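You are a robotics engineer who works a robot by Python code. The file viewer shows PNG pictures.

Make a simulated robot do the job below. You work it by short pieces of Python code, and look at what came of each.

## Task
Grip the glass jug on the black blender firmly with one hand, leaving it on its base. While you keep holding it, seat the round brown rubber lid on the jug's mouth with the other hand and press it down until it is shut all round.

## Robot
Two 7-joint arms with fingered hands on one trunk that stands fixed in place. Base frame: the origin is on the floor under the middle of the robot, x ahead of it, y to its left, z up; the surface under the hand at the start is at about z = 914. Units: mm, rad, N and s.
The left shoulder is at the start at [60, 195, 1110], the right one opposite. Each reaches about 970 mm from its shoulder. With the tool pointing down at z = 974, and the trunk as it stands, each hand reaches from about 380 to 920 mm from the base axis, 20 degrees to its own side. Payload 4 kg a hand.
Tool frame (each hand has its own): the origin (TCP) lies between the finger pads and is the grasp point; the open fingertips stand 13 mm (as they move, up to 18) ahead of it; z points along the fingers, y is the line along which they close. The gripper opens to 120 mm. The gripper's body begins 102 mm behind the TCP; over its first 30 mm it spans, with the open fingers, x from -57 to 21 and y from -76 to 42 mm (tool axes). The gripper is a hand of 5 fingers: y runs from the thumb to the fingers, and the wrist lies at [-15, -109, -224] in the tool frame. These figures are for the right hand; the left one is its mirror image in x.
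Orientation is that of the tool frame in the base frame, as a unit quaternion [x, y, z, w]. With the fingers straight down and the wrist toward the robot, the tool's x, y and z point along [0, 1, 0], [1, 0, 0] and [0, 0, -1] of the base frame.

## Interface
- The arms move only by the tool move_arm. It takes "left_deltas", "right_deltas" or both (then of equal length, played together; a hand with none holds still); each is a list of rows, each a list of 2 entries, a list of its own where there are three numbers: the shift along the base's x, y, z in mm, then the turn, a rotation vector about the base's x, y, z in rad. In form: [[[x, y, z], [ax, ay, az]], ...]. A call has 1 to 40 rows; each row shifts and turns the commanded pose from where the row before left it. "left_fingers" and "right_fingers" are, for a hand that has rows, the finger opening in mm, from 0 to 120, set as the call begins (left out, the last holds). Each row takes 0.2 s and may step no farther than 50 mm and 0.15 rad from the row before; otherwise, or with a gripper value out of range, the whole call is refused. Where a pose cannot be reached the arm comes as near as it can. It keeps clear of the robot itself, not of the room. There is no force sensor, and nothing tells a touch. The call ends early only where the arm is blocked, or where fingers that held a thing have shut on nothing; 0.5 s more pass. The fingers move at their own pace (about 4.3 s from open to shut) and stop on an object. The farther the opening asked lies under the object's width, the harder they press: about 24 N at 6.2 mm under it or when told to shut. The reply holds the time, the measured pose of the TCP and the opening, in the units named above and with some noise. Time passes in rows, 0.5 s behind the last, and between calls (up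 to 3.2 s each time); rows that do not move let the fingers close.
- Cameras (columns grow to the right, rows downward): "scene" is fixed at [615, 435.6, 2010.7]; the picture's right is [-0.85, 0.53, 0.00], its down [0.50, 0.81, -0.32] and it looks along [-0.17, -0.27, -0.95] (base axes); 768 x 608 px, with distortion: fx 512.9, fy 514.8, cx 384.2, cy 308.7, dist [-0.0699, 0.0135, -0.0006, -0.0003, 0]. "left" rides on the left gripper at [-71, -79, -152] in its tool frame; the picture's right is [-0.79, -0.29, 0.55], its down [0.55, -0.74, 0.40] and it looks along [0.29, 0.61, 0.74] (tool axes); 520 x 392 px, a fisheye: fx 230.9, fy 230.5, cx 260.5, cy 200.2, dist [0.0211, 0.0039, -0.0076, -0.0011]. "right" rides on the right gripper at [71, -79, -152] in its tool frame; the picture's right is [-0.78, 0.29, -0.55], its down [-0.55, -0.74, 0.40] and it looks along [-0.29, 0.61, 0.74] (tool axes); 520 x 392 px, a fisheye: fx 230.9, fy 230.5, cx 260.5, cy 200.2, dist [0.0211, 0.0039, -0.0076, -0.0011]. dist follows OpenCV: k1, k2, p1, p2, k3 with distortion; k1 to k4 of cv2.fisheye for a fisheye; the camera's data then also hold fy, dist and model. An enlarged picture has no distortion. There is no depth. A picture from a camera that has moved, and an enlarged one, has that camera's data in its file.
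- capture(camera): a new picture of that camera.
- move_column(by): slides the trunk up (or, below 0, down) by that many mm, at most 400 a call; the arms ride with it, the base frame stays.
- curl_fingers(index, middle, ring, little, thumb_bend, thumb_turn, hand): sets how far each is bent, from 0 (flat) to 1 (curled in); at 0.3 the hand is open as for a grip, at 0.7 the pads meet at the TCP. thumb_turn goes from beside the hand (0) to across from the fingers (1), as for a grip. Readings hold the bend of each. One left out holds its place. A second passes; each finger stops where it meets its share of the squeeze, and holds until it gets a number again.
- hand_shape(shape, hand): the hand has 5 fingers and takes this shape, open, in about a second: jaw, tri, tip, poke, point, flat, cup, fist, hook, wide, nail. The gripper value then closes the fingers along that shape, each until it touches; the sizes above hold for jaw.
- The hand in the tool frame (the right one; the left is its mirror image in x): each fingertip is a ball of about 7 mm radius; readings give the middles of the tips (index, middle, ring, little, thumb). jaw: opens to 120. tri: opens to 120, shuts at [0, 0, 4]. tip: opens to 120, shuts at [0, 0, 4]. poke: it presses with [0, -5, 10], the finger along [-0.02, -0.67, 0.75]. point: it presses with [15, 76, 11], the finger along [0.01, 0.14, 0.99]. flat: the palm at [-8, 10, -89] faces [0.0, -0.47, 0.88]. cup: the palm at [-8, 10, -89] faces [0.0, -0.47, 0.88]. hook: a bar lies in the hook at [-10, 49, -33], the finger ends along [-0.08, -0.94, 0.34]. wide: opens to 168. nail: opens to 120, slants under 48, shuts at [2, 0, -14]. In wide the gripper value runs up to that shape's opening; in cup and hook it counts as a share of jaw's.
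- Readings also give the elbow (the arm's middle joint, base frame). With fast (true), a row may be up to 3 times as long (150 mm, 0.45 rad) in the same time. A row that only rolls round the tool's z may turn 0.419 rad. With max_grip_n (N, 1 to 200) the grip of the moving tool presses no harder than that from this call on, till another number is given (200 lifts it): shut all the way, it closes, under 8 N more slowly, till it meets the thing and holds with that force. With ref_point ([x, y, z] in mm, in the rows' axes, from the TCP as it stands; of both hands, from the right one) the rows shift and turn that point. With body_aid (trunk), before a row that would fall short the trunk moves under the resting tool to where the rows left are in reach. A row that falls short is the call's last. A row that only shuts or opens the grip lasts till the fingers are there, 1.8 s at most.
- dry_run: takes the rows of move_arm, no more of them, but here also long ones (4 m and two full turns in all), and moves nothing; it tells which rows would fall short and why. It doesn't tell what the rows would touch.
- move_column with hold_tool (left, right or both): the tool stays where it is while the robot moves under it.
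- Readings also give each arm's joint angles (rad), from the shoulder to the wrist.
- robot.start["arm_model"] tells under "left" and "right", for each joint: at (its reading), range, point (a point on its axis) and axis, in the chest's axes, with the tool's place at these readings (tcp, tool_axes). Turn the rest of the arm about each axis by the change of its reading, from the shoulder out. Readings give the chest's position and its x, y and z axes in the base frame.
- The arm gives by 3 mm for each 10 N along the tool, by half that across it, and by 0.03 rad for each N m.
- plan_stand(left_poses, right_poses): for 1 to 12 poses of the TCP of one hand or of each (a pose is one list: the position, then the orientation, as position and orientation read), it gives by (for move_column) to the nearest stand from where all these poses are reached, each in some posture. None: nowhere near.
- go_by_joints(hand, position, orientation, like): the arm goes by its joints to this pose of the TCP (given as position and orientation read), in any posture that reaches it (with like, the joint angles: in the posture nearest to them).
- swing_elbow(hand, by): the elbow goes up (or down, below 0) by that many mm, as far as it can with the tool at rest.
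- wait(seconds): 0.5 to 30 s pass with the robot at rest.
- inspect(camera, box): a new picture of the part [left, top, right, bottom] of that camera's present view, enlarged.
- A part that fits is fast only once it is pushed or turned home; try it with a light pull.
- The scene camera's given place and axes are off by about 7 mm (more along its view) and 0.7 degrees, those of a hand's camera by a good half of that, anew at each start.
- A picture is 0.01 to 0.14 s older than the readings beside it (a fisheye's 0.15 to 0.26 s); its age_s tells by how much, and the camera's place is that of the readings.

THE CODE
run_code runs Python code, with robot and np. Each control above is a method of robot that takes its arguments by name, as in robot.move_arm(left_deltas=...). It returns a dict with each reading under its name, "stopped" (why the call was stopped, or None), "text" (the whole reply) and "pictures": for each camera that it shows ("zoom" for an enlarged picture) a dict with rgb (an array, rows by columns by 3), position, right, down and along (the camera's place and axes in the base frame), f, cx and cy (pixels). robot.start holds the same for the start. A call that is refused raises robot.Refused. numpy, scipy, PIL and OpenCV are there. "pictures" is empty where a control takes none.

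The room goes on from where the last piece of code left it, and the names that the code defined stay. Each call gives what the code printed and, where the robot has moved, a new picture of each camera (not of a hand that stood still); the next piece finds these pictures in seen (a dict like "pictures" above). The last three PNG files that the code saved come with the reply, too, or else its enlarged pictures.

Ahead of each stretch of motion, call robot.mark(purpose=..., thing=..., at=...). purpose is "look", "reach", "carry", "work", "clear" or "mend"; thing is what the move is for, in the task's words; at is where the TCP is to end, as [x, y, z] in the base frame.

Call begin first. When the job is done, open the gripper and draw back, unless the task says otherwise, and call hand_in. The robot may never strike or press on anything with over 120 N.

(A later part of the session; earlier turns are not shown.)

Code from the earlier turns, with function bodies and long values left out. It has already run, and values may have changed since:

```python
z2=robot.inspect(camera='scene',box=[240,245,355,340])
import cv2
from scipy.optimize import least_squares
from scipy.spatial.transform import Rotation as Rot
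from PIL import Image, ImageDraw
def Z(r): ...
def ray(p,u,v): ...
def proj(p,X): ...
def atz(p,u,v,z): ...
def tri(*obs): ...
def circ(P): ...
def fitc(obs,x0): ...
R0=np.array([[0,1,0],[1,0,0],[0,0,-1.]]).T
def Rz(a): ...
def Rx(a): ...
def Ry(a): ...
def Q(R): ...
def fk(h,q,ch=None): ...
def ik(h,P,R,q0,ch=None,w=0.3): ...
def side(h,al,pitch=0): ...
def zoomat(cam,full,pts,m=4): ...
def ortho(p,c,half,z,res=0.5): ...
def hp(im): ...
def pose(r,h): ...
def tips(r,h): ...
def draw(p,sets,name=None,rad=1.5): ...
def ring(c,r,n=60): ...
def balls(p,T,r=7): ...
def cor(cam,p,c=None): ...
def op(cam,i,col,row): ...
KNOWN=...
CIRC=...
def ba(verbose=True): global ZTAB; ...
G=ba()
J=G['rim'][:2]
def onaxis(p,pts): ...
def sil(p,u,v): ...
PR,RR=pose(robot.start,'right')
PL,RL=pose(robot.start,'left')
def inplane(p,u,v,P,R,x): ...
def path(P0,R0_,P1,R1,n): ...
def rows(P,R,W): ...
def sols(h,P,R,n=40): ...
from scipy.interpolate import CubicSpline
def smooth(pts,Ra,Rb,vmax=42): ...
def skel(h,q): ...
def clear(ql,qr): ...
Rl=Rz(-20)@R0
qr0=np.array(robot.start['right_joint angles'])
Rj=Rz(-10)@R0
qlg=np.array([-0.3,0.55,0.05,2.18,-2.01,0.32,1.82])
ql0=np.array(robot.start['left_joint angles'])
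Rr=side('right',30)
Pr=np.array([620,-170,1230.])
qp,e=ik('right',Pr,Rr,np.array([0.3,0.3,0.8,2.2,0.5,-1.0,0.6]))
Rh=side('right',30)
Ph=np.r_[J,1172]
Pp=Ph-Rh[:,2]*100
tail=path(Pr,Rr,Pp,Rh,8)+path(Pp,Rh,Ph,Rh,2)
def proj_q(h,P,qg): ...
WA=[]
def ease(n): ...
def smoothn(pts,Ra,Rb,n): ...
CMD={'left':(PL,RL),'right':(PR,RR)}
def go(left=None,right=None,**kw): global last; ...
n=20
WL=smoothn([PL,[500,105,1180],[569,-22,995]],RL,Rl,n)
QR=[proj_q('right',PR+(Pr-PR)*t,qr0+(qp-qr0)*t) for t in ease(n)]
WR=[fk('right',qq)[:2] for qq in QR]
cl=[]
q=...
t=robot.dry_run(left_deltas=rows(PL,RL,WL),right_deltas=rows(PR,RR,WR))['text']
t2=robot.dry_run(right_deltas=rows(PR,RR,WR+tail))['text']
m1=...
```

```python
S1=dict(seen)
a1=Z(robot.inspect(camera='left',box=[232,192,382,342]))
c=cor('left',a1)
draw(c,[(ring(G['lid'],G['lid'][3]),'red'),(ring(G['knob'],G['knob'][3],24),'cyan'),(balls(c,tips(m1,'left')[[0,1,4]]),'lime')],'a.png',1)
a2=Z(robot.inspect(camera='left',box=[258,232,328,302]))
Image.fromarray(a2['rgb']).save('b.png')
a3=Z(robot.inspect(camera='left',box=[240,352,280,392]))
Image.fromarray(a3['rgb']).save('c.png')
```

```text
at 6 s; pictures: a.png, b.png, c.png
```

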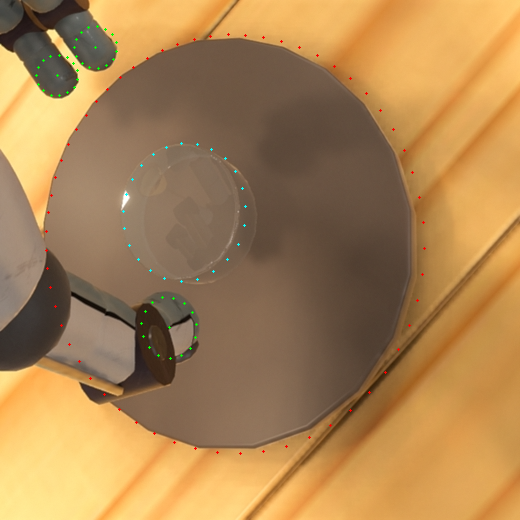

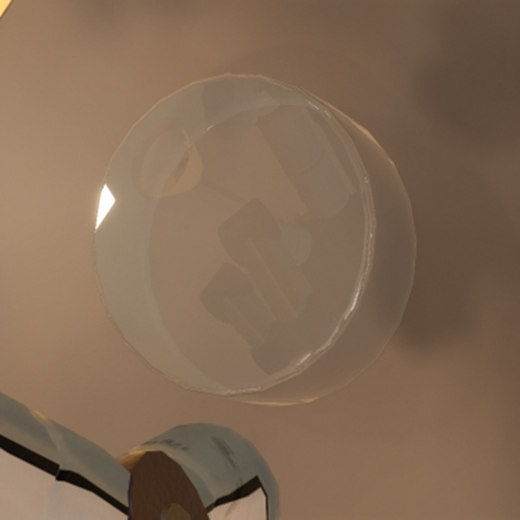

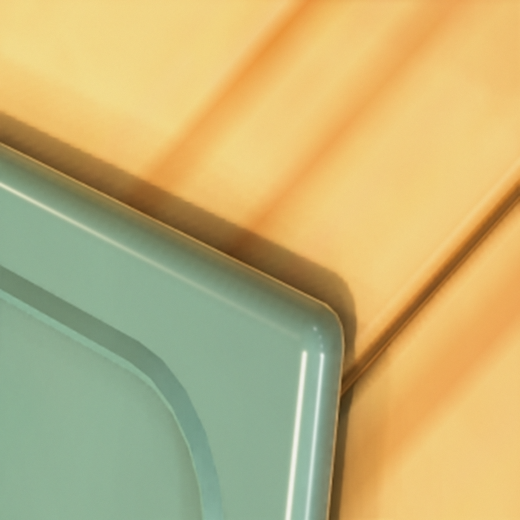

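```python
CIRC['lid'][0].append(('left',a1,[(214,38),(291,51),(361,98),(404,179),(412,277),(375,371),(294,435),(200,447),(118,406),(52,182),(82,113),(142,58)]))
CIRC['knob'][0].append(('left',a2,[(229,73),(160,101),(109,165),(96,265),(133,351),(219,394),(305,362),(360,285),(369,183),(330,107)]))
CIRC['knobfoot']=([('left',a2,[(397,170),(415,250),(385,345),(310,402),(275,405),(150,245),(190,143)]),('scene',Z(z2),[(437,292),(372,356),(420,336),(306,290)])],[569,-21,925,23.7])
T1=tips(m1,'left')
KNOWN+=[(('left',a1,95,50),T1[0]),(('left',a1,57,77),T1[1]),(('left',a1,168,327),T1[4])]
G=ba()
```

```text
scene [ 0.95  -4.817 -3.522] [ 0.    -0.057  0.28 ]
right [-2.696  0.989  7.336] [ 0.295  0.045 -0.008]
left [ 0.284 -2.675 -5.847] [-0.091 -0.13  -0.007]
table 913.9780948496583 rms 0.5825999378494062 free [[ 502.923   95.201  918.919]
 [ 684.663  294.432 1076.996]]
rim [ 684.337  294.021 1254.793   69.477] [1.247 0.786 0.948 0.239]
lid [571.498 -19.877 924.666  73.996] [0.782 0.523 0.963 0.188]
knob [571.334 -19.638 943.054  23.658] [0.799 0.511 1.038 0.153]
knobfoot [571.145 -19.416 925.589  23.351] [0.848 0.582 1.303 0.247]
at 6 s; pictures: none, as the robot has not moved
```

```python
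Pg=np.array([571,-19.2,940.])
robot.mark(purpose='reach',thing='round brown rubber lid',at=Pg.tolist())
m2=go(smoothn([CMD['left'][0],Pg],Rl,Rl,6))
m3=go([CMD['left']]*2,left_fingers=0)
a4=robot.inspect(camera='left',box=[185,165,375,355])
```

```text
clock: 8.0
left_position: [569.8, -19.1, 943.0]
left_orientation: [0.819, 0.574, 0.001, -0.002]
left_grip_width: 71.7
left_shape: tri
left_bend: [0.46, 0.46, 0.95, 0.96, 0.46, 0.99]
left_fingertips: [[-9.5, 42.8, 3.7], [7.9, 43.0, 4.6], [24.3, -9.8, -65.7], [37.1, -9.6, -73.3], [0.1, -44.2, 4.5]]
left_joint angles: [-0.297, 0.545, 0.044, 2.183, -2.026, 0.321, 1.833]
left_elbow: [265.9, 230.3, 1396.6]
right_position: [621.2, -169.2, 1230.8]
right_orientation: [0.683, 0.183, 0.684, -0.182]
right_grip_width: 119.8
right_shape: jaw
right_bend: [0.3, 0.3, 0.3, 0.3, 0.3, 0.97]
right_fingertips: [[6.0, 67.5, 5.0], [-10.6, 67.2, 5.7], [-27.8, 68.6, 0.0], [-42.9, 69.4, -18.1], [-0.2, -66.8, 2.0]]
right_joint angles: [0.88, 0.131, 1.239, 2.307, 0.567, -0.974, 0.717]
right_elbow: [124.2, -331.8, 1429.5]
left joints allow a turn about the tool's z of: [3.665, -2.618]
trunk travel left (down, up): [-532.0, 58.0]
chest position: [1.5, -1.6, 1109.8]
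chest axes: [[1.0, 0.0, -0.0017], [0.0, 1.0, 0.0004], [0.0017, -0.0004, 1.0]]
left err [-1.2  0.1  3. ] [0.253 0.038 0.05 ]
right err [1.2 0.8 0.8] [-0.057 -0.099 -0.101]
clock: 10.5
left_position: [569.9, -19.2, 943.1]
left_orientation: [0.819, 0.574, 0.002, -0.002]
left_grip_width: 35.7
left_shape: tri
left_bend: [0.58, 0.59, 1.0, 1.0, 0.58, 1.0]
left_fingertips: [[-9.4, 24.5, 5.4], [9.0, 24.0, 5.3], [23.3, -7.3, -77.5], [37.7, -7.6, -83.9], [0.1, -30.2, 3.9]]
left_joint angles: [-0.295, 0.545, 0.045, 2.183, -2.028, 0.321, 1.834]
left_elbow: [265.9, 230.3, 1396.6]
right_position: [621.2, -169.2, 1230.8]
right_orientation: [0.683, 0.183, 0.684, -0.182]
right_grip_width: 119.8
right_shape: jaw
right_bend: [0.3, 0.3, 0.3, 0.3, 0.3, 0.97]
right_fingertips: [[6.0, 67.5, 5.0], [-10.6, 67.2, 5.7], [-27.8, 68.6, 0.0], [-42.9, 69.4, -18.1], [-0.2, -66.8, 2.0]]
right_joint angles: [0.88, 0.133, 1.239, 2.307, 0.567, -0.974, 0.717]
right_elbow: [124.2, -331.8, 1429.5]
left joints allow a turn about the tool's z of: [3.665, -2.618]
trunk travel left (down, up): [-532.0, 58.0]
chest position: [1.5, -1.7, 1109.8]
chest axes: [[1.0, 0.0, -0.0016], [0.0, 1.0, 0.0004], [0.0016, -0.0004, 1.0]]
left err [-1.1  0.   3.1] [ 0.319 -0.056  0.05 ]
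right err [1.2 0.8 0.8] [-0.057 -0.099 -0.101]
at 10 s; pictures: scene, left, 111_zoom.png
```

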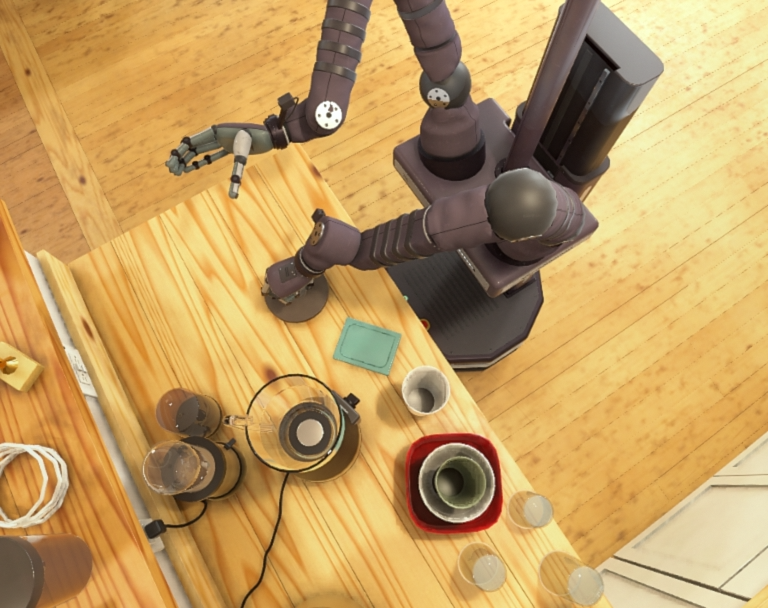

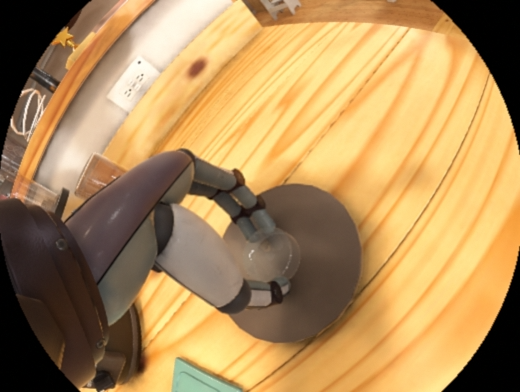

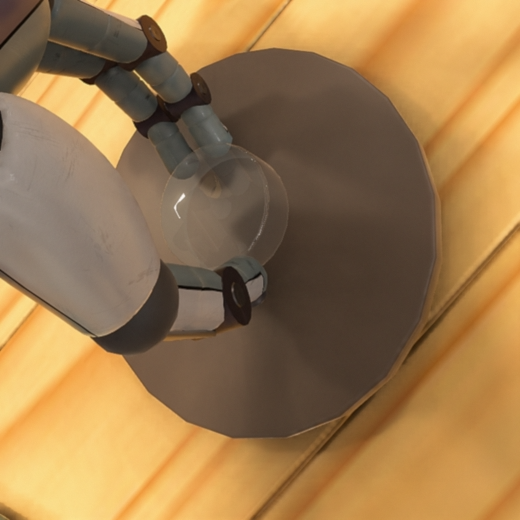

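```python
a4=Z(a4)
robot.mark(purpose='carry',thing='round brown rubber lid',at=[686,293,1315])
m4=go(smoothn([Pg,[571,-15,1000]],Rl,Rl,5))
a5=Z(robot.inspect(camera='left',box=[185,165,375,355]))
Image.fromarray(np.hstack([a4['rgb'],a5['rgb']])).save('a.png')
```

```text
clock: 12.2
left_position: [569.4, -15.2, 999.5]
left_orientation: [0.819, 0.574, 0.001, -0.002]
left_grip_width: 35.5
left_shape: tri
left_bend: [0.58, 0.58, 1.0, 1.0, 0.6, 1.0]
left_fingertips: [[-9.3, 25.4, 4.6], [9.0, 24.0, 5.3], [23.9, -6.8, -77.6], [38.2, -5.5, -83.9], [0.1, -30.2, 3.9]]
left_joint angles: [-0.422, 0.435, 0.016, 2.164, -1.534, 0.325, 1.419]
left_elbow: [228.0, 230.5, 1421.2]
right_position: [621.4, -169.3, 1230.8]
right_orientation: [0.683, 0.183, 0.684, -0.182]
right_grip_width: 119.8
right_shape: jaw
right_bend: [0.3, 0.3, 0.3, 0.3, 0.3, 0.97]
right_fingertips: [[6.0, 67.5, 5.0], [-10.6, 67.2, 5.7], [-27.8, 68.6, 0.0], [-42.9, 69.4, -18.1], [-0.2, -66.8, 2.0]]
right_joint angles: [0.88, 0.133, 1.239, 2.306, 0.567, -0.974, 0.716]
right_elbow: [124.2, -331.8, 1429.5]
left joints allow a turn about the tool's z of: [0.175, -1.396]
trunk travel left (down, up): [-532.0, 58.0]
chest position: [1.5, -1.7, 1109.8]
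chest axes: [[1.0, 0.0, -0.0016], [0.0, 1.0, 0.0005], [0.0016, -0.0005, 1.0]]
left err [-1.6 -0.2 -0.5] [0.253 0.038 0.05 ]
right err [1.4 0.7 0.8] [-0.057 -0.099 -0.101]
at 12 s; pictures: scene, left, a.png
```

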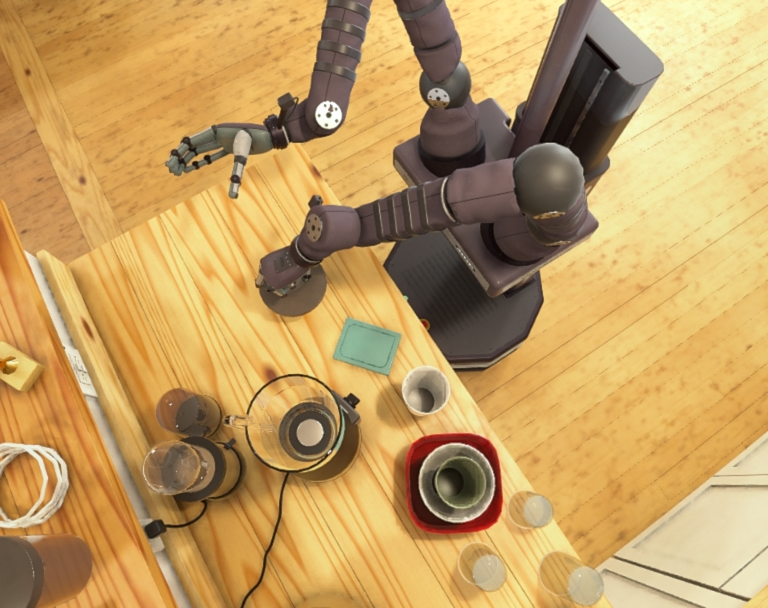

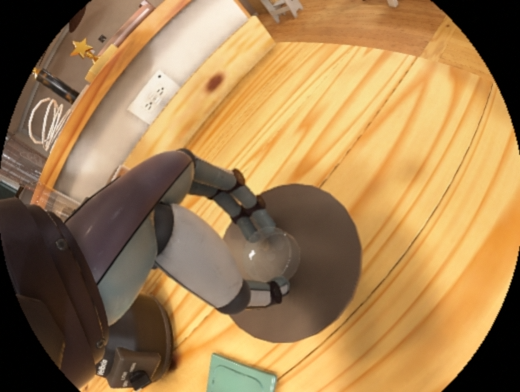

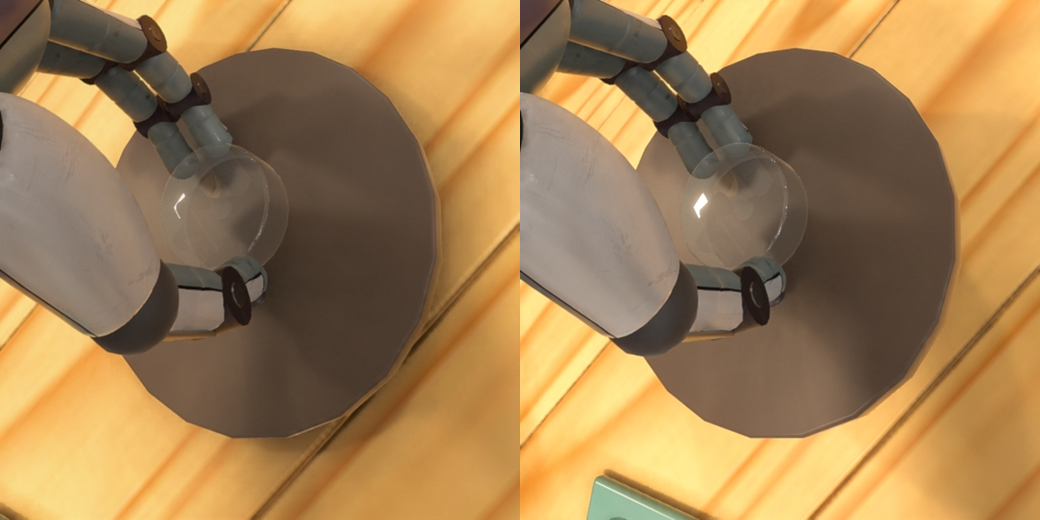

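```python
J=G['rim'][:2]
P3,R3=pose(m3,'left')
lidpts=[(272,48),(313,52),(354,69),(391,100),(420,143),(436,197),(435,257),(418,318),(384,372),(337,412),(285,435),(232,437),(185,421),(148,390),(233,55)]
cc=circ([atz(cor('left',a4),u,v,G['lid'][2]) for u,v in lidpts]);print('lid at grasp',cc)
LT=R3.T@(np.r_[cc[:2],G['lid'][2]]-P3);LN=R3.T@[0,0,1];print('lid in tool',LT,LN)
Pj=np.r_[J-(Rj@LT)[:2],1320]
Ph=np.r_[J,1180]-Rh@[0,6,-5];Pp=Ph-Rh[:,2]*85
n=22
WL=smoothn([CMD['left'][0],[574,30,1120],[588,105,1250],[630,200,1328],Pj],Rl,Rj,17);WL+=[WL[-1]]*5
WR=[CMD['right']]*6+smoothn([Pr,[580,60,1200],[585,190,1183],Pp],Rr,Rh,16)
q=np.array(m4['left_joint angles']);qq=np.array(m4['right_joint angles']);ok=True
for (p,r),(p2,r2) in zip(WL,WR):
    q,e=ik('left',p,r,q);qq,e2=ik('right',p2,r2,qq)
    L=ring(p+[0,0,-29],75);th=p2+r2@[0,-92,-12]
    dj=min(np.hypot(max(0,np.linalg.norm(x[:2]-J)-72),max(0,x[2]-1257)) for x in L)
    print(p.round(),p2.round(),np.round(clear(q,qq)),'lid-jug',round(dj),'lid-thumb',np.linalg.norm(L-th,axis=1).min().round(),qq.round(2))
    ok&=clear(q,qq)[0]>45 and dj>25
t=robot.dry_run(left_deltas=rows(*CMD['left'],WL),right_deltas=rows(*CMD['right'],WR))['text'];print(t,ok)
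if ok and t.startswith('every'):
    robot.mark(purpose='reach',thing='glass jug',at=Ph.tolist())
    print(robot.hand_shape(shape='wide',hand='right')['right_fingertips'])
    m5=go(WL,WR,right_fingers=168)
```

```text
lid at grasp [566.916 -19.823  73.181   0.395]
lid in tool [-1.706 -2.575 18.427] [ 0.006 -0.001 -1.   ]
[ 571.  -11. 1011.] [ 620. -170. 1230.] [94.  8.  4.] lid-jug 179 lid-thumb 248.0 [ 0.88  0.14  1.24  2.3   0.56 -0.97  0.72]
[ 572.   -3. 1033.] [ 620. -170. 1230.] [89.  8.  3.] lid-jug 171 lid-thumb 227.0 [ 0.88  0.14  1.24  2.3   0.56 -0.97  0.72]
[ 572.    8. 1066.] [ 620. -170. 1230.] [84.  8.  3.] lid-jug 160 lid-thumb 195.0 [ 0.88  0.14  1.24  2.3   0.56 -0.97  0.72]
[ 573.   21. 1098.] [ 620. -170. 1230.] [86.  5.  7.] lid-jug 148 lid-thumb 166.0 [ 0.88  0.14  1.24  2.3   0.56 -0.97  0.72]
[ 574.   35. 1131.] [ 620. -170. 1230.] [96.  5.  7.] lid-jug 135 lid-thumb 140.0 [ 0.88  0.14  1.24  2.3   0.56 -0.97  0.72]
[ 576.   50. 1162.] [ 620. -170. 1230.] [113.   5.   7.] lid-jug 120 lid-thumb 121.0 [ 0.88  0.14  1.24  2.3   0.56 -0.97  0.72]
[ 578.   66. 1193.] [ 618. -160. 1229.] [123.   6.   7.] lid-jug 104 lid-thumb 102.0 [ 0.86  0.16  1.24  2.31  0.59 -1.    0.69]
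[ 582.   85. 1222.] [ 614. -139. 1226.] [126.   6.   7.] lid-jug 86 lid-thumb 85.0 [ 0.8   0.2   1.25  2.31  0.63 -1.07  0.63]
[ 588.  105. 1250.] [ 607. -109. 1223.] [124.   6.   7.] lid-jug 65 lid-thumb 70.0 [ 0.69  0.28  1.25  2.31  0.68 -1.17  0.56]
[ 596.  127. 1276.] [ 601.  -78. 1219.] [132.   6.   7.] lid-jug 42 lid-thumb 72.0 [ 0.58  0.37  1.23  2.3   0.71 -1.29  0.5 ]
[ 606.  151. 1300.] [ 595.  -47. 1215.] [146.   7.   7.] lid-jug 21 lid-thumb 87.0 [ 0.47  0.45  1.21  2.28  0.72 -1.4   0.46]
[ 618.  177. 1318.] [ 590.  -16. 1211.] [152.   7.   7.] lid-jug 32 lid-thumb 106.0 [ 0.36  0.53  1.18  2.26  0.73 -1.5   0.43]
[ 634.  206. 1330.] [ 585.   15. 1207.] [160.   7.   7.] lid-jug 44 lid-thumb 125.0 [ 0.25  0.61  1.15  2.22  0.73 -1.59  0.4 ]
[ 651.  237. 1331.] [ 582.   46. 1202.] [166.   7.   7.] lid-jug 45 lid-thumb 140.0 [ 0.15  0.69  1.12  2.18  0.72 -1.66  0.38]
[ 669.  266. 1327.] [ 578.   77. 1197.] [139.   0.   3.] lid-jug 41 lid-thumb 151.0 [ 0.05  0.76  1.09  2.12  0.71 -1.72  0.36]
[ 681.  286. 1322.] [ 577.  108. 1193.] [111.   0.   3.] lid-jug 36 lid-thumb 154.0 [-0.03  0.84  1.07  2.06  0.69 -1.77  0.34]
[ 687.  295. 1320.] [ 577.  139. 1188.] [89.  0.  3.] lid-jug 34 lid-thumb 151.0 [-0.11  0.9   1.04  1.98  0.67 -1.8   0.32]
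[ 687.  295. 1320.] [ 581.  170. 1185.] [77.  0.  3.] lid-jug 34 lid-thumb 143.0 [-0.19  0.97  1.01  1.89  0.65 -1.82  0.3 ]
[ 687.  295. 1320.] [ 588.  201. 1182.] [72.  0.  3.] lid-jug 34 lid-thumb 136.0 [-0.25  1.03  0.99  1.79  0.62 -1.81  0.27]
[ 687.  295. 1320.] [ 599.  230. 1181.] [74.  0.  3.] lid-jug 34 lid-thumb 130.0 [-0.31  1.09  0.98  1.68  0.6  -1.79  0.23]
[ 687.  295. 1320.] [ 608.  250. 1180.] [79.  0.  3.] lid-jug 34 lid-thumb 128.0 [-0.35  1.13  0.97  1.6   0.58 -1.77  0.21]
[ 687.  295. 1320.] [ 612.  259. 1180.] [81.  0.  3.] lid-jug 34 lid-thumb 127.0 [-0.37  1.15  0.96  1.56  0.57 -1.76  0.2 ]
every row is in reach
left fingertips at the last pose, as now bent (base frame): [[709.0, 281.0, 1316.0], [712.0, 299.0, 1316.0], [685.0, 319.0, 1399.0], [687.0, 333.0, 1405.0], [657.0, 300.0, 1317.0]]
right fingertips at the last pose, as now bent (base frame): [[651.0, 204.0, 1187.0], [651.0, 204.0, 1170.0], [648.0, 200.0, 1153.0], [633.0, 190.0, 1138.0], [582.0, 318.0, 1181.0]] False
at 12 s; pictures: scene
```

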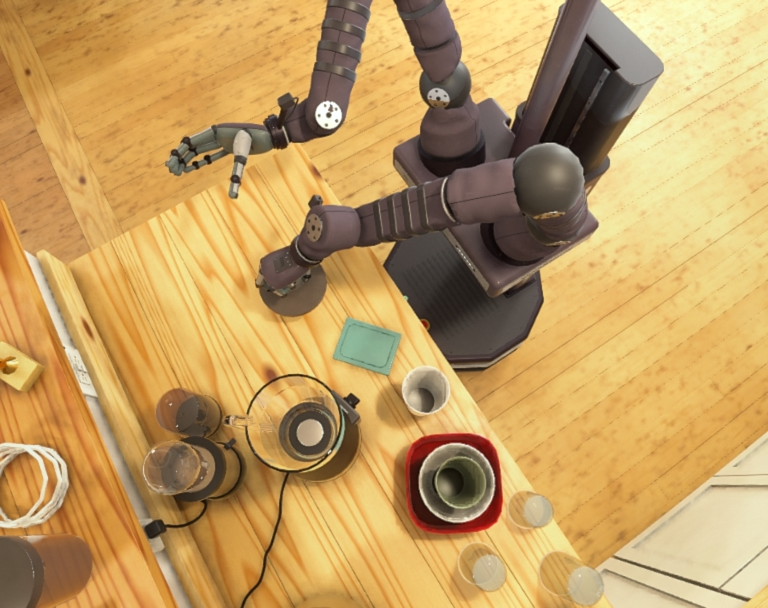

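```python
WL=smoothn([CMD['left'][0],[574,25,1120],[586,90,1262],[630,198,1335],Pj],Rl,Rj,17);WL+=[WL[-1]]*6
WR=[CMD['right']]*7+smoothn([Pr,[580,60,1200],[585,190,1183],Pp],Rr,Rh,16)
q=np.array(m4['left_joint angles']);qq=np.array(m4['right_joint angles']);o=[]
for (p,r),(p2,r2) in zip(WL,WR):
    q,e=ik('left',p,r,q);qq,e2=ik('right',p2,r2,qq)
    L=ring(p+[0,0,-29],75);th=p2+r2@[0,-92,-12]
    o.append([clear(q,qq)[0],min(np.hypot(max(0,np.linalg.norm(x[:2]-J)-72),max(0,x[2]-1257)) for x in L),np.linalg.norm(L-th,axis=1).min(),np.linalg.norm(th[:2]-J)-76])
o=np.min(o,0);print(o)
t=robot.dry_run(left_deltas=rows(*CMD['left'],WL),right_deltas=rows(*CMD['right'],WR))['text'];print(t[:60])
if o.min()>30 and t.startswith('every'):
    robot.mark(purpose='reach',thing='glass jug',at=Ph.tolist())
    print(robot.hand_shape(shape='wide',hand='right')['right_fingertips'])
    m5=go(WL,WR,right_fingers=168)
```

```text
[71.947 34.    86.184 58.417]
every row is in reach
left fingertips at the last pose, as n
[[6.8, 90.8, -12.0], [-11.0, 91.3, -10.6], [-28.3, 90.5, -16.3], [-45.3, 87.8, -32.0], [0.5, -90.6, -14.2]]
clock: 19.2
left_position: [687.0, 295.2, 1320.6]
left_orientation: [0.766, 0.642, -0.001, 0.0]
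left_grip_width: 35.5
left_shape: tri
left_bend: [0.58, 0.58, 1.0, 1.0, 0.6, 1.0]
left_fingertips: [[-9.5, 24.1, 4.7], [9.0, 24.0, 5.3], [23.9, -6.8, -77.6], [38.2, -5.5, -83.9], [1.9, -30.8, 4.3]]
left_joint angles: [-0.021, 0.463, 0.279, 0.838, -0.456, 1.271, -0.052]
left_elbow: [249.4, 284.1, 1395.6]
right_position: [613.6, 260.0, 1179.8]
right_orientation: [0.683, 0.183, 0.683, -0.181]
right_grip_width: 167.1
right_shape: wide
right_bend: [0.17, 0.19, 0.17, 0.04, 0.0, 1.0]
right_fingertips: [[6.8, 90.8, -12.0], [-11.3, 90.7, -12.1], [-28.0, 92.3, -16.8], [-46.5, 91.5, -36.1], [-0.4, -90.8, -15.8]]
right_joint angles: [-0.37, 1.148, 0.965, 1.56, 0.569, -1.763, 0.194]
right_elbow: [358.5, -97.8, 1279.2]
left joints allow a turn about the tool's z of: [0.349, -1.396]
right joints allow a turn about the tool's z of: [3.665, -6.283]
trunk travel left (down, up): [-532.0, 58.0]
chest position: [2.9, 1.7, 1109.7]
chest axes: [[1.0, 0.0, -0.0023], [0.0, 1.0, -0.0013], [0.0023, 0.0013, 1.0]]
left err [-0.169 -0.054  0.6  ] [-0.074  0.088 -0.066]
right err [ 1.545  0.783 -0.2  ] [-0.157 -0.042 -0.158]
at 19 s; pictures: scene, right, left
```

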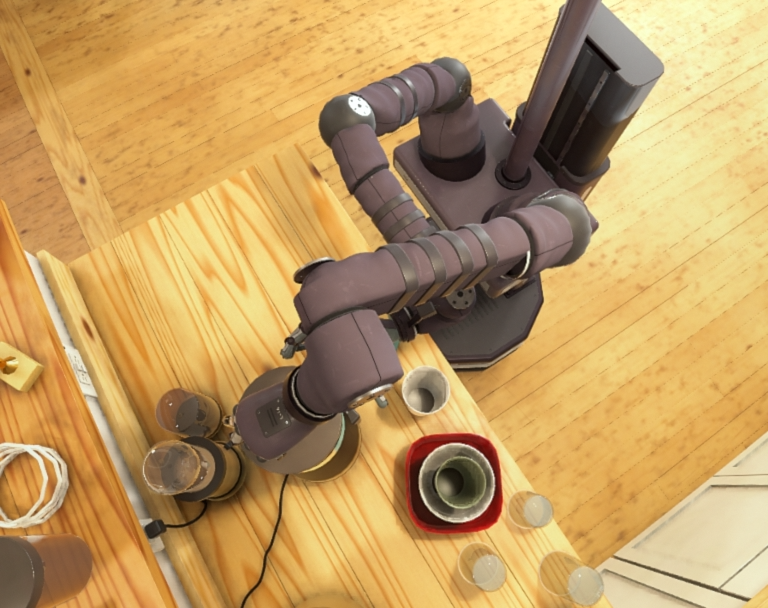

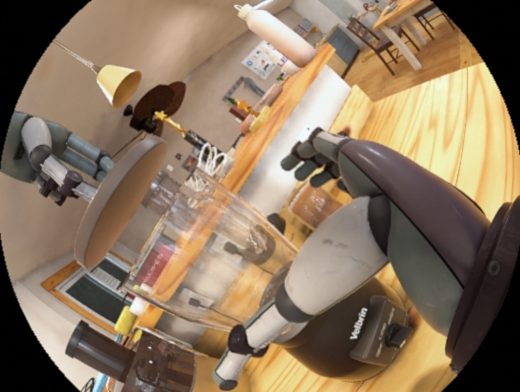

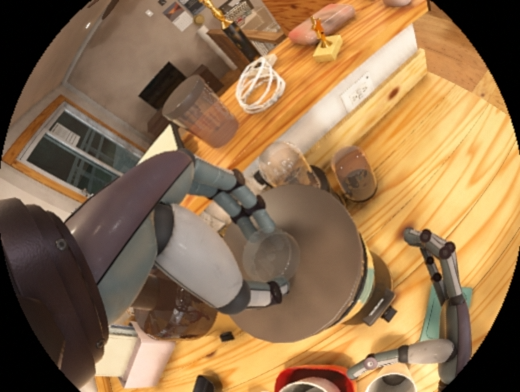

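```python
def view(cam,target,f,W=1000,H=800,up=(0,0,1),n=(3,3)):
    full=robot.capture(camera=cam)['pictures'][cam]
    a=np.array(target,float)-full['position'];a/=np.linalg.norm(a);r=np.cross(a,up);r/=np.linalg.norm(r);d=np.cross(a,r)
    U,V=np.meshgrid(np.arange(W),np.arange(H));X=full['position']+100*(a+((U-W/2)/f)[...,None]*r+((V-H/2)/f)[...,None]*d)
    def samp(p,X):
        uv=proj(p,X.reshape(-1,3)).reshape(*X.shape[:2],2).astype(np.float32);h,w=p['rgb'].shape[:2]
        return cv2.remap(p['rgb'],uv[...,0],uv[...,1],cv2.INTER_CUBIC),(uv[...,0]>1)&(uv[...,0]<w-2)&(uv[...,1]>1)&(uv[...,1]<h-2)
    out,_=samp(full,X)
    for i in range(n[1]):
        for j in range(n[0]):
            sl=np.s_[i*H//n[1]:(i+1)*H//n[1],j*W//n[0]:(j+1)*W//n[0]]
            try: p=zoomat(cam,full,X[sl][::10,::10].reshape(-1,3),m=4)
            except robot.Refused: continue
            im,m=samp(p,X[sl]);out[sl][m]=im[m]
    return dict(position=full['position'],right=r,down=d,along=a,f=f,cx=W/2,cy=H/2,rgb=out,full=full,cam=cam)
def vc(v):
    F=v['full'];C=cor(v['cam'],F);M=np.stack([C[k] for k in('right','down','along')],1)@np.linalg.inv(np.stack([F[k] for k in('right','down','along')],1))
    q=dict(v);q['position']=C['position']
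    for k in('right','down','along'): q[k]=M@v[k]
    return q
def tofull(v,pts): return [tuple(proj(v['full'],v['position']+100*ray(v,*p))[0]) for p in pts]
def lidc(r):
    P,R=pose(r,'left');return P+R@LT
def over(v,r,name):
    c=lidc(r)
    return draw(vc(v),[(ring(G['rim'],G['rim'][3],48),'cyan'),(ring(c,74,48),'red'),(ring(c-[0,0,10.7],74,48),'yellow')],name,1)
v1=view('right',[*J,1220],1000,1000,900);Image.fromarray(v1['rgb']).save('a.png');over(v1,m5,'b.png')
v2=view('left',[*J,1285],1000,900,900,n=(2,2));over(v2,m5,'c.png')
```

```text
at 19 s; pictures: a.png, b.png, c.png
```

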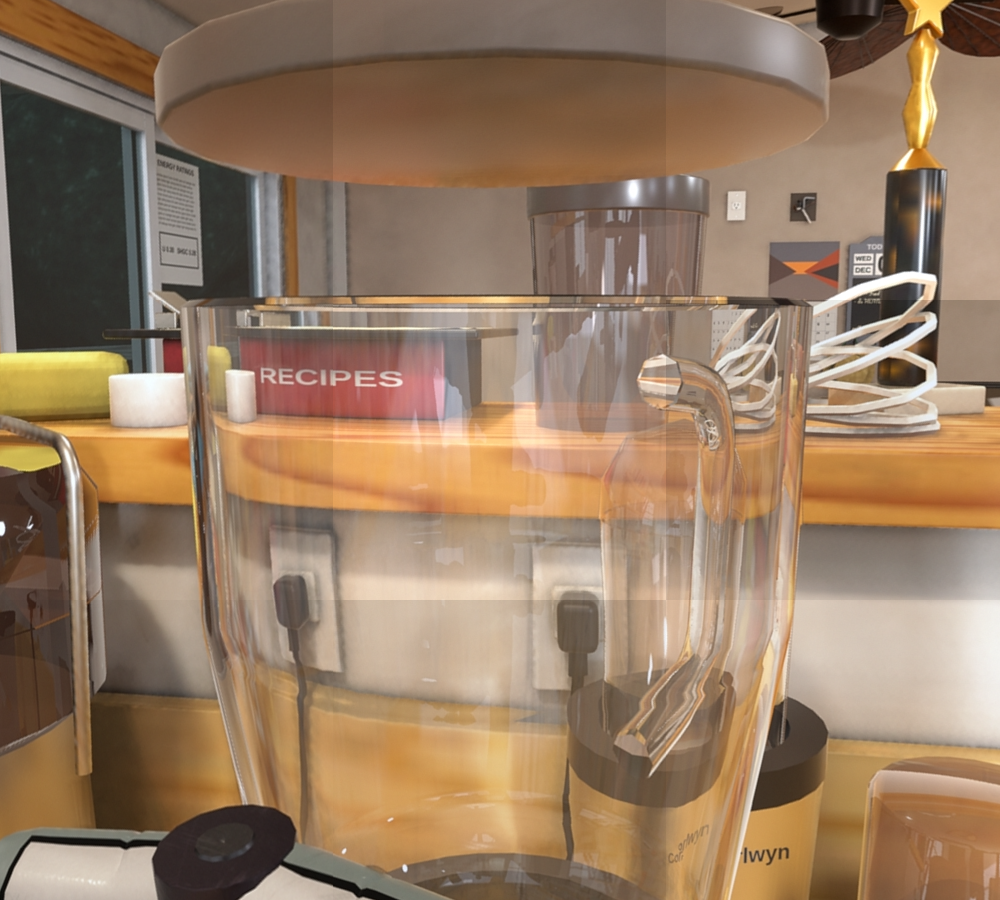

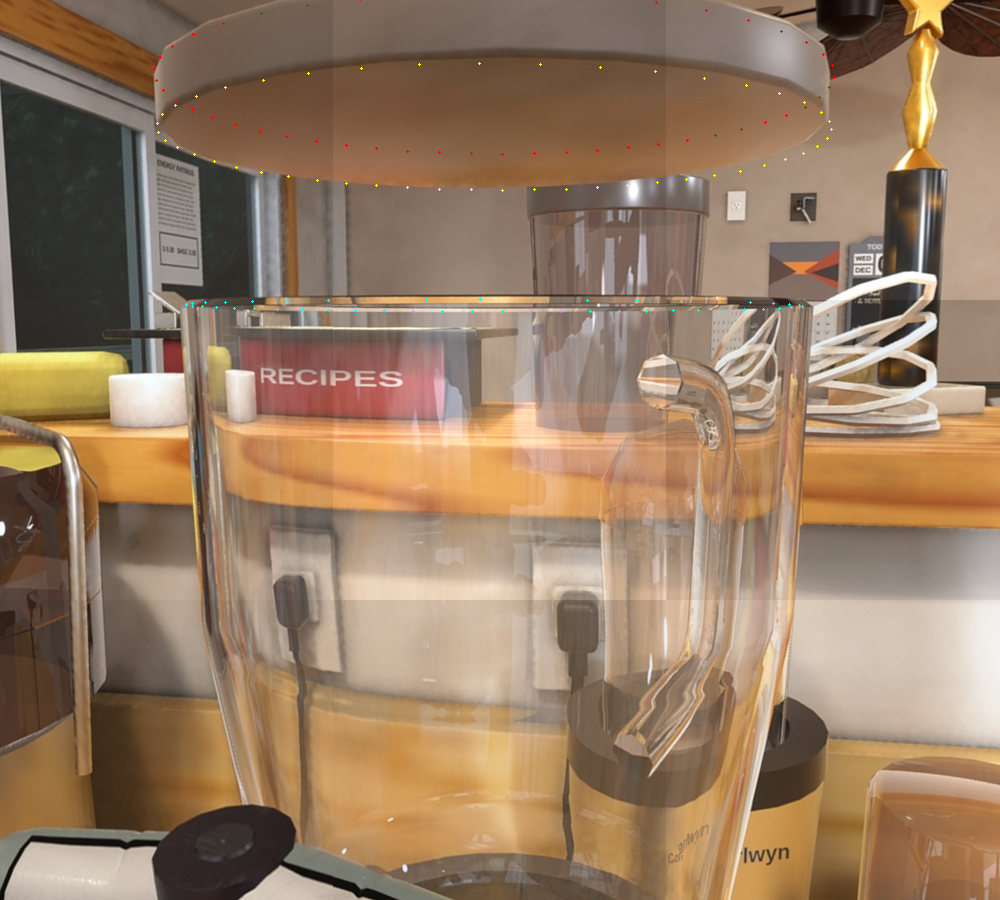

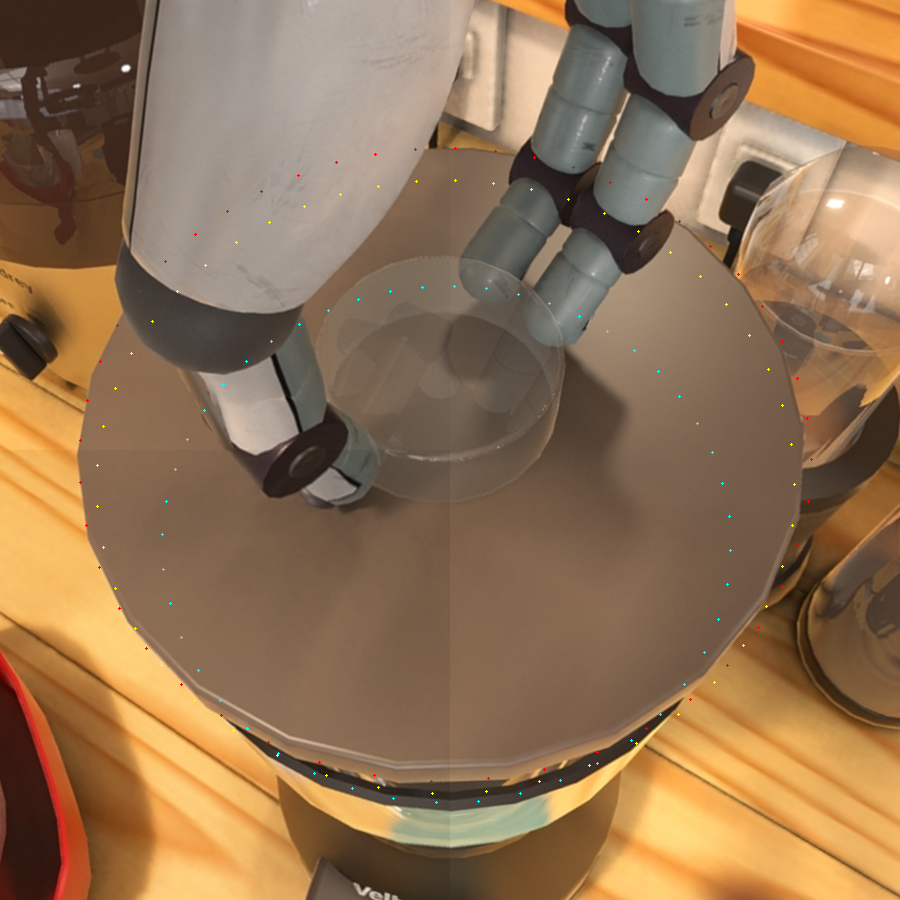

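```python
print([sil(vc(v1),*a) for a in[(181,305),(812,305),(196,540),(205,640),(225,730),(242,800),(795,620),(768,760),(735,895)]])
Ph=np.r_[J,1180]-Rh@[0,5,-5]-[1.2,.7,0]
robot.mark(purpose='reach',thing='glass jug',at=Ph.tolist())
W=[(Pp+(Ph-Pp)*t,Rh) for t in(.12,.32,.54,.72,.85,.94,1)]
m6=go(right=W)
v3=view('right',[*J,1240],750,1000,900);over(v3,m6,'a.png')
v4=view('left',[*J,1200],600,1000,900,n=(3,3));over(v4,m6,'b.png')
```

```text
[(1255, np.float64(70.5)), (1255, np.float64(71.5)), (1203, np.float64(69.2)), (1180, np.float64(68.0)), (1158, np.float64(64.3)), (1140, np.float64(61.0)), (1185, np.float64(70.6)), (1151, np.float64(65.9)), (1116, np.float64(59.4))]
clock: 21.0
left_position: [686.7, 295.5, 1320.8]
left_orientation: [0.766, 0.642, -0.001, 0.0]
left_grip_width: 35.0
left_shape: tri
left_bend: [0.58, 0.59, 1.0, 1.0, 0.6, 1.0]
left_fingertips: [[-9.5, 24.1, 4.7], [9.0, 24.0, 5.3], [23.9, -6.8, -77.6], [38.2, -5.5, -83.9], [1.1, -29.8, 3.4]]
left_joint angles: [-0.021, 0.461, 0.278, 0.841, -0.456, 1.269, -0.052]
left_elbow: [247.5, 285.9, 1397.8]
right_position: [684.7, 301.2, 1180.9]
right_orientation: [0.683, 0.183, 0.683, -0.181]
right_grip_width: 167.1
right_shape: wide
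right_bend: [0.17, 0.19, 0.17, 0.04, 0.0, 1.0]
right_fingertips: [[6.8, 90.8, -12.0], [-11.3, 90.7, -12.1], [-28.0, 92.3, -16.8], [-46.5, 91.5, -36.1], [2.0, -91.6, -16.0]]
right_joint angles: [-0.435, 1.279, 0.951, 1.218, 0.485, -1.574, 0.087]
right_elbow: [359.6, -61.3, 1245.4]
right joints allow a turn about the tool's z of: [3.665, -5.411]
trunk travel left (down, up): [-532.0, 58.0]
chest position: [2.7, 2.0, 1110.1]
chest axes: [[1.0, 0.0001, -0.0021], [-0.0001, 1.0, -0.0015], [0.0021, 0.0015, 1.0]]
left err [-0.469  0.246  0.8  ] [-0.074  0.088 -0.066]
right err [-0.267  1.049  0.9  ] [-0.157 -0.042 -0.158]
at 21 s; pictures: scene, right, a.png, b.png
```

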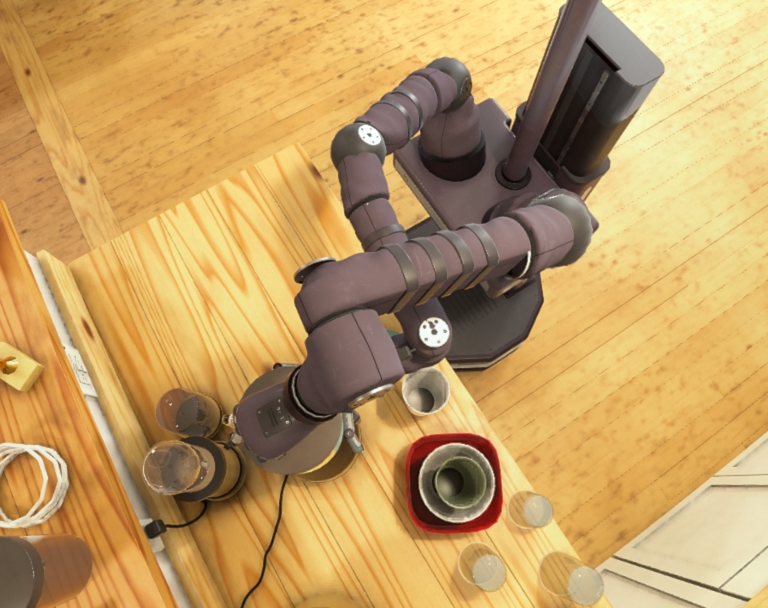

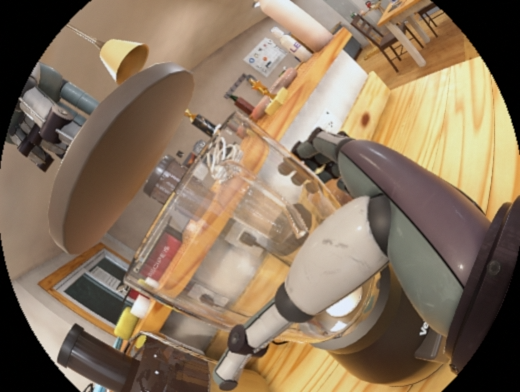

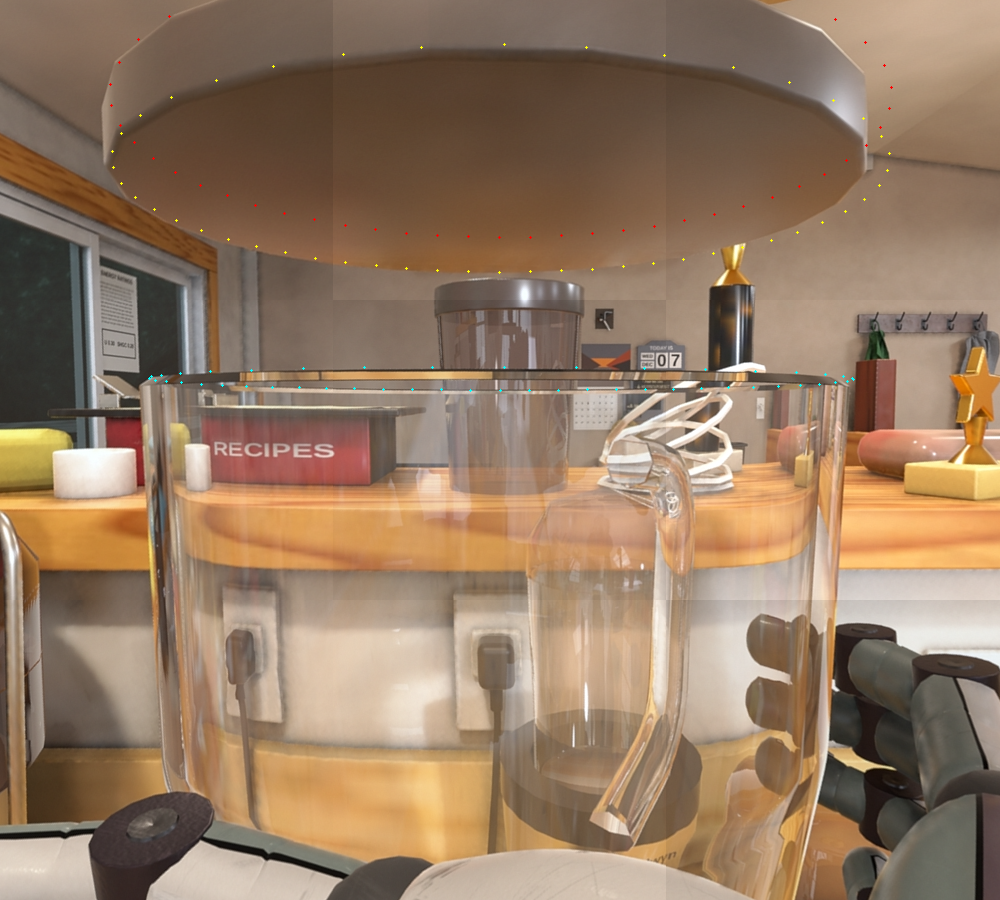

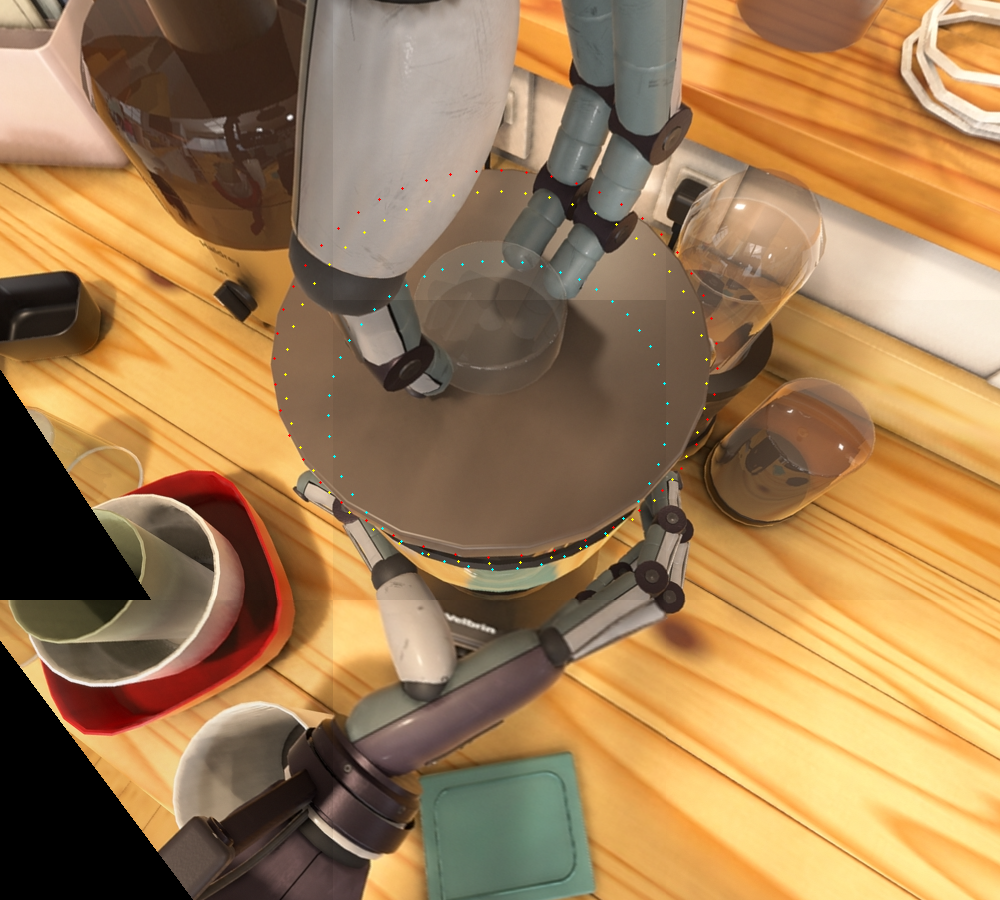

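```python
P6,R6=pose(m6,'right');c=vc(v4)
print('jug in tool',R6.T@(np.r_[J,1180]-P6))
for u,v,z in[(316,478,1181),(358,518,1181),(390,555,1181),(420,580,1181),(443,615,1181),(455,655,1181),(470,645,1185),(500,634,1185),(540,628,1188),(590,597,1188),(635,560,1188)]:
    X=atz(c,u,v,z);print((R6.T@(X-P6)).round(),round(np.linalg.norm(X[:2]-J)-69,1))
im=ortho(c,J-[60,0],170,1182,0.4);im=Image.fromarray(im);d=ImageDraw.Draw(im);cx,cy=425,425+150;d.ellipse([cx-172,cy-172,cx+172,cy+172],outline='cyan');im.save('a.png')
```

```text
jug in tool [-0.919  6.044 -3.886]
[  0. -89. -16.] 26.5
[  0. -64. -37.] 8.7
[  0. -46. -55.] 4.2
[  0. -31. -67.] 3.8
[  0. -18. -83.] 13.8
[   0.  -11. -101.] 29.7
[  4.  -4. -97.] 24.2
[  4.   9. -91.] 18.4
[  7.  28. -88.] 18.1
[  7.  51. -73.] 14.0
[  7.  74. -55.] 15.8
at 21 s; pictures: a.png
```

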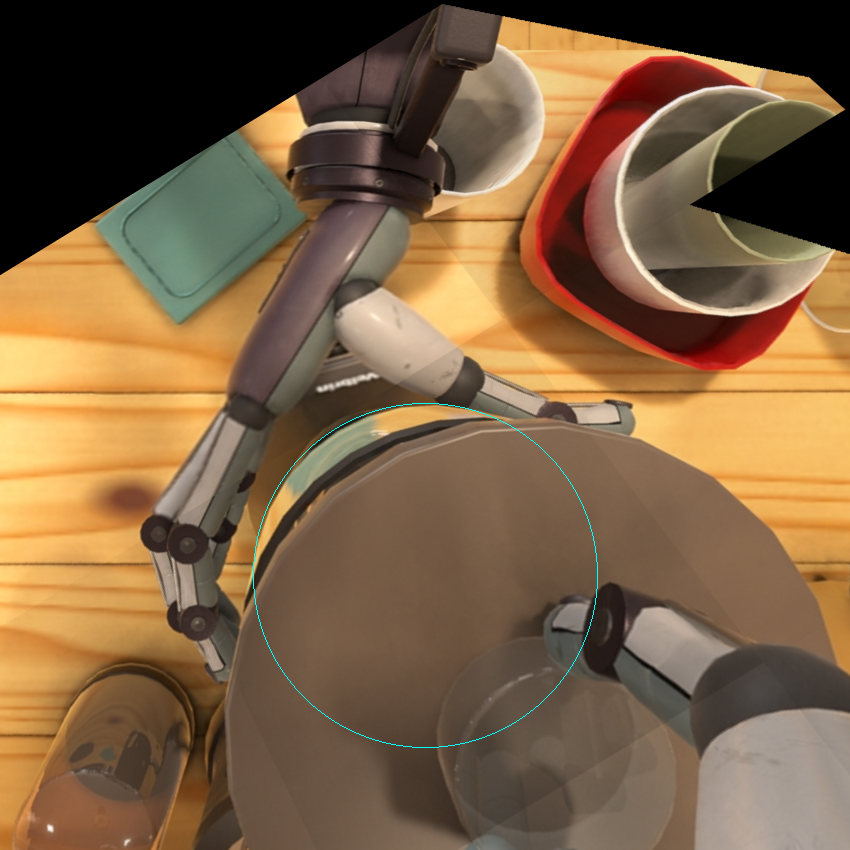

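```python
zs0=Z(robot.inspect(camera='scene',box=[215,345,405,495]))
m7=go(right=[CMD['right']]*2,right_fingers=0)
v5=view('right',[*J,1250],750,1000,900);over(v5,m7,'a.png')
v6=view('left',[*J,1200],600,1000,900,n=(3,3));over(v6,m7,'b.png')
zs1=Z(robot.inspect(camera='scene',box=[215,345,405,495]))
Image.fromarray(np.hstack([zs0['rgb'],zs1['rgb']])).save('c.png')
```

```text
clock: 23.1
left_position: [687.0, 294.8, 1320.7]
left_orientation: [0.766, 0.642, -0.001, 0.0]
left_grip_width: 35.1
left_shape: tri
left_bend: [0.58, 0.59, 1.0, 1.0, 0.6, 1.0]
left_fingertips: [[-9.5, 24.1, 4.7], [9.0, 24.0, 5.3], [23.9, -6.8, -77.6], [38.2, -5.5, -83.9], [1.1, -29.8, 3.4]]
left_joint angles: [-0.019, 0.461, 0.278, 0.84, -0.456, 1.269, -0.052]
left_elbow: [247.5, 285.9, 1397.8]
right_position: [685.3, 298.5, 1181.8]
right_orientation: [0.684, 0.181, 0.684, -0.18]
right_grip_width: 144.6
right_shape: wide
right_bend: [0.25, 0.27, 0.27, 0.28, 0.05, 1.0]
right_fingertips: [[5.8, 77.3, -0.8], [-11.4, 75.3, 0.1], [-27.7, 73.2, -3.8], [-42.3, 72.1, -20.1], [1.0, -83.2, -9.2]]
right_joint angles: [-0.435, 1.279, 0.951, 1.215, 0.487, -1.578, 0.087]
right_elbow: [359.6, -61.3, 1245.4]
right joints allow a turn about the tool's z of: [3.665, -5.411]
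trunk travel left (down, up): [-532.0, 58.0]
chest position: [2.9, 1.3, 1110.1]
chest axes: [[1.0, -0.0002, -0.0022], [0.0002, 1.0, -0.0009], [0.0022, 0.0009, 1.0]]
left err [-0.169 -0.454  0.7  ] [-0.074  0.088 -0.066]
right err [ 0.333 -1.651  1.8  ] [-0.078 -0.021 -0.435]
at 23 s; pictures: scene, right, a.png, b.png, c.png
```

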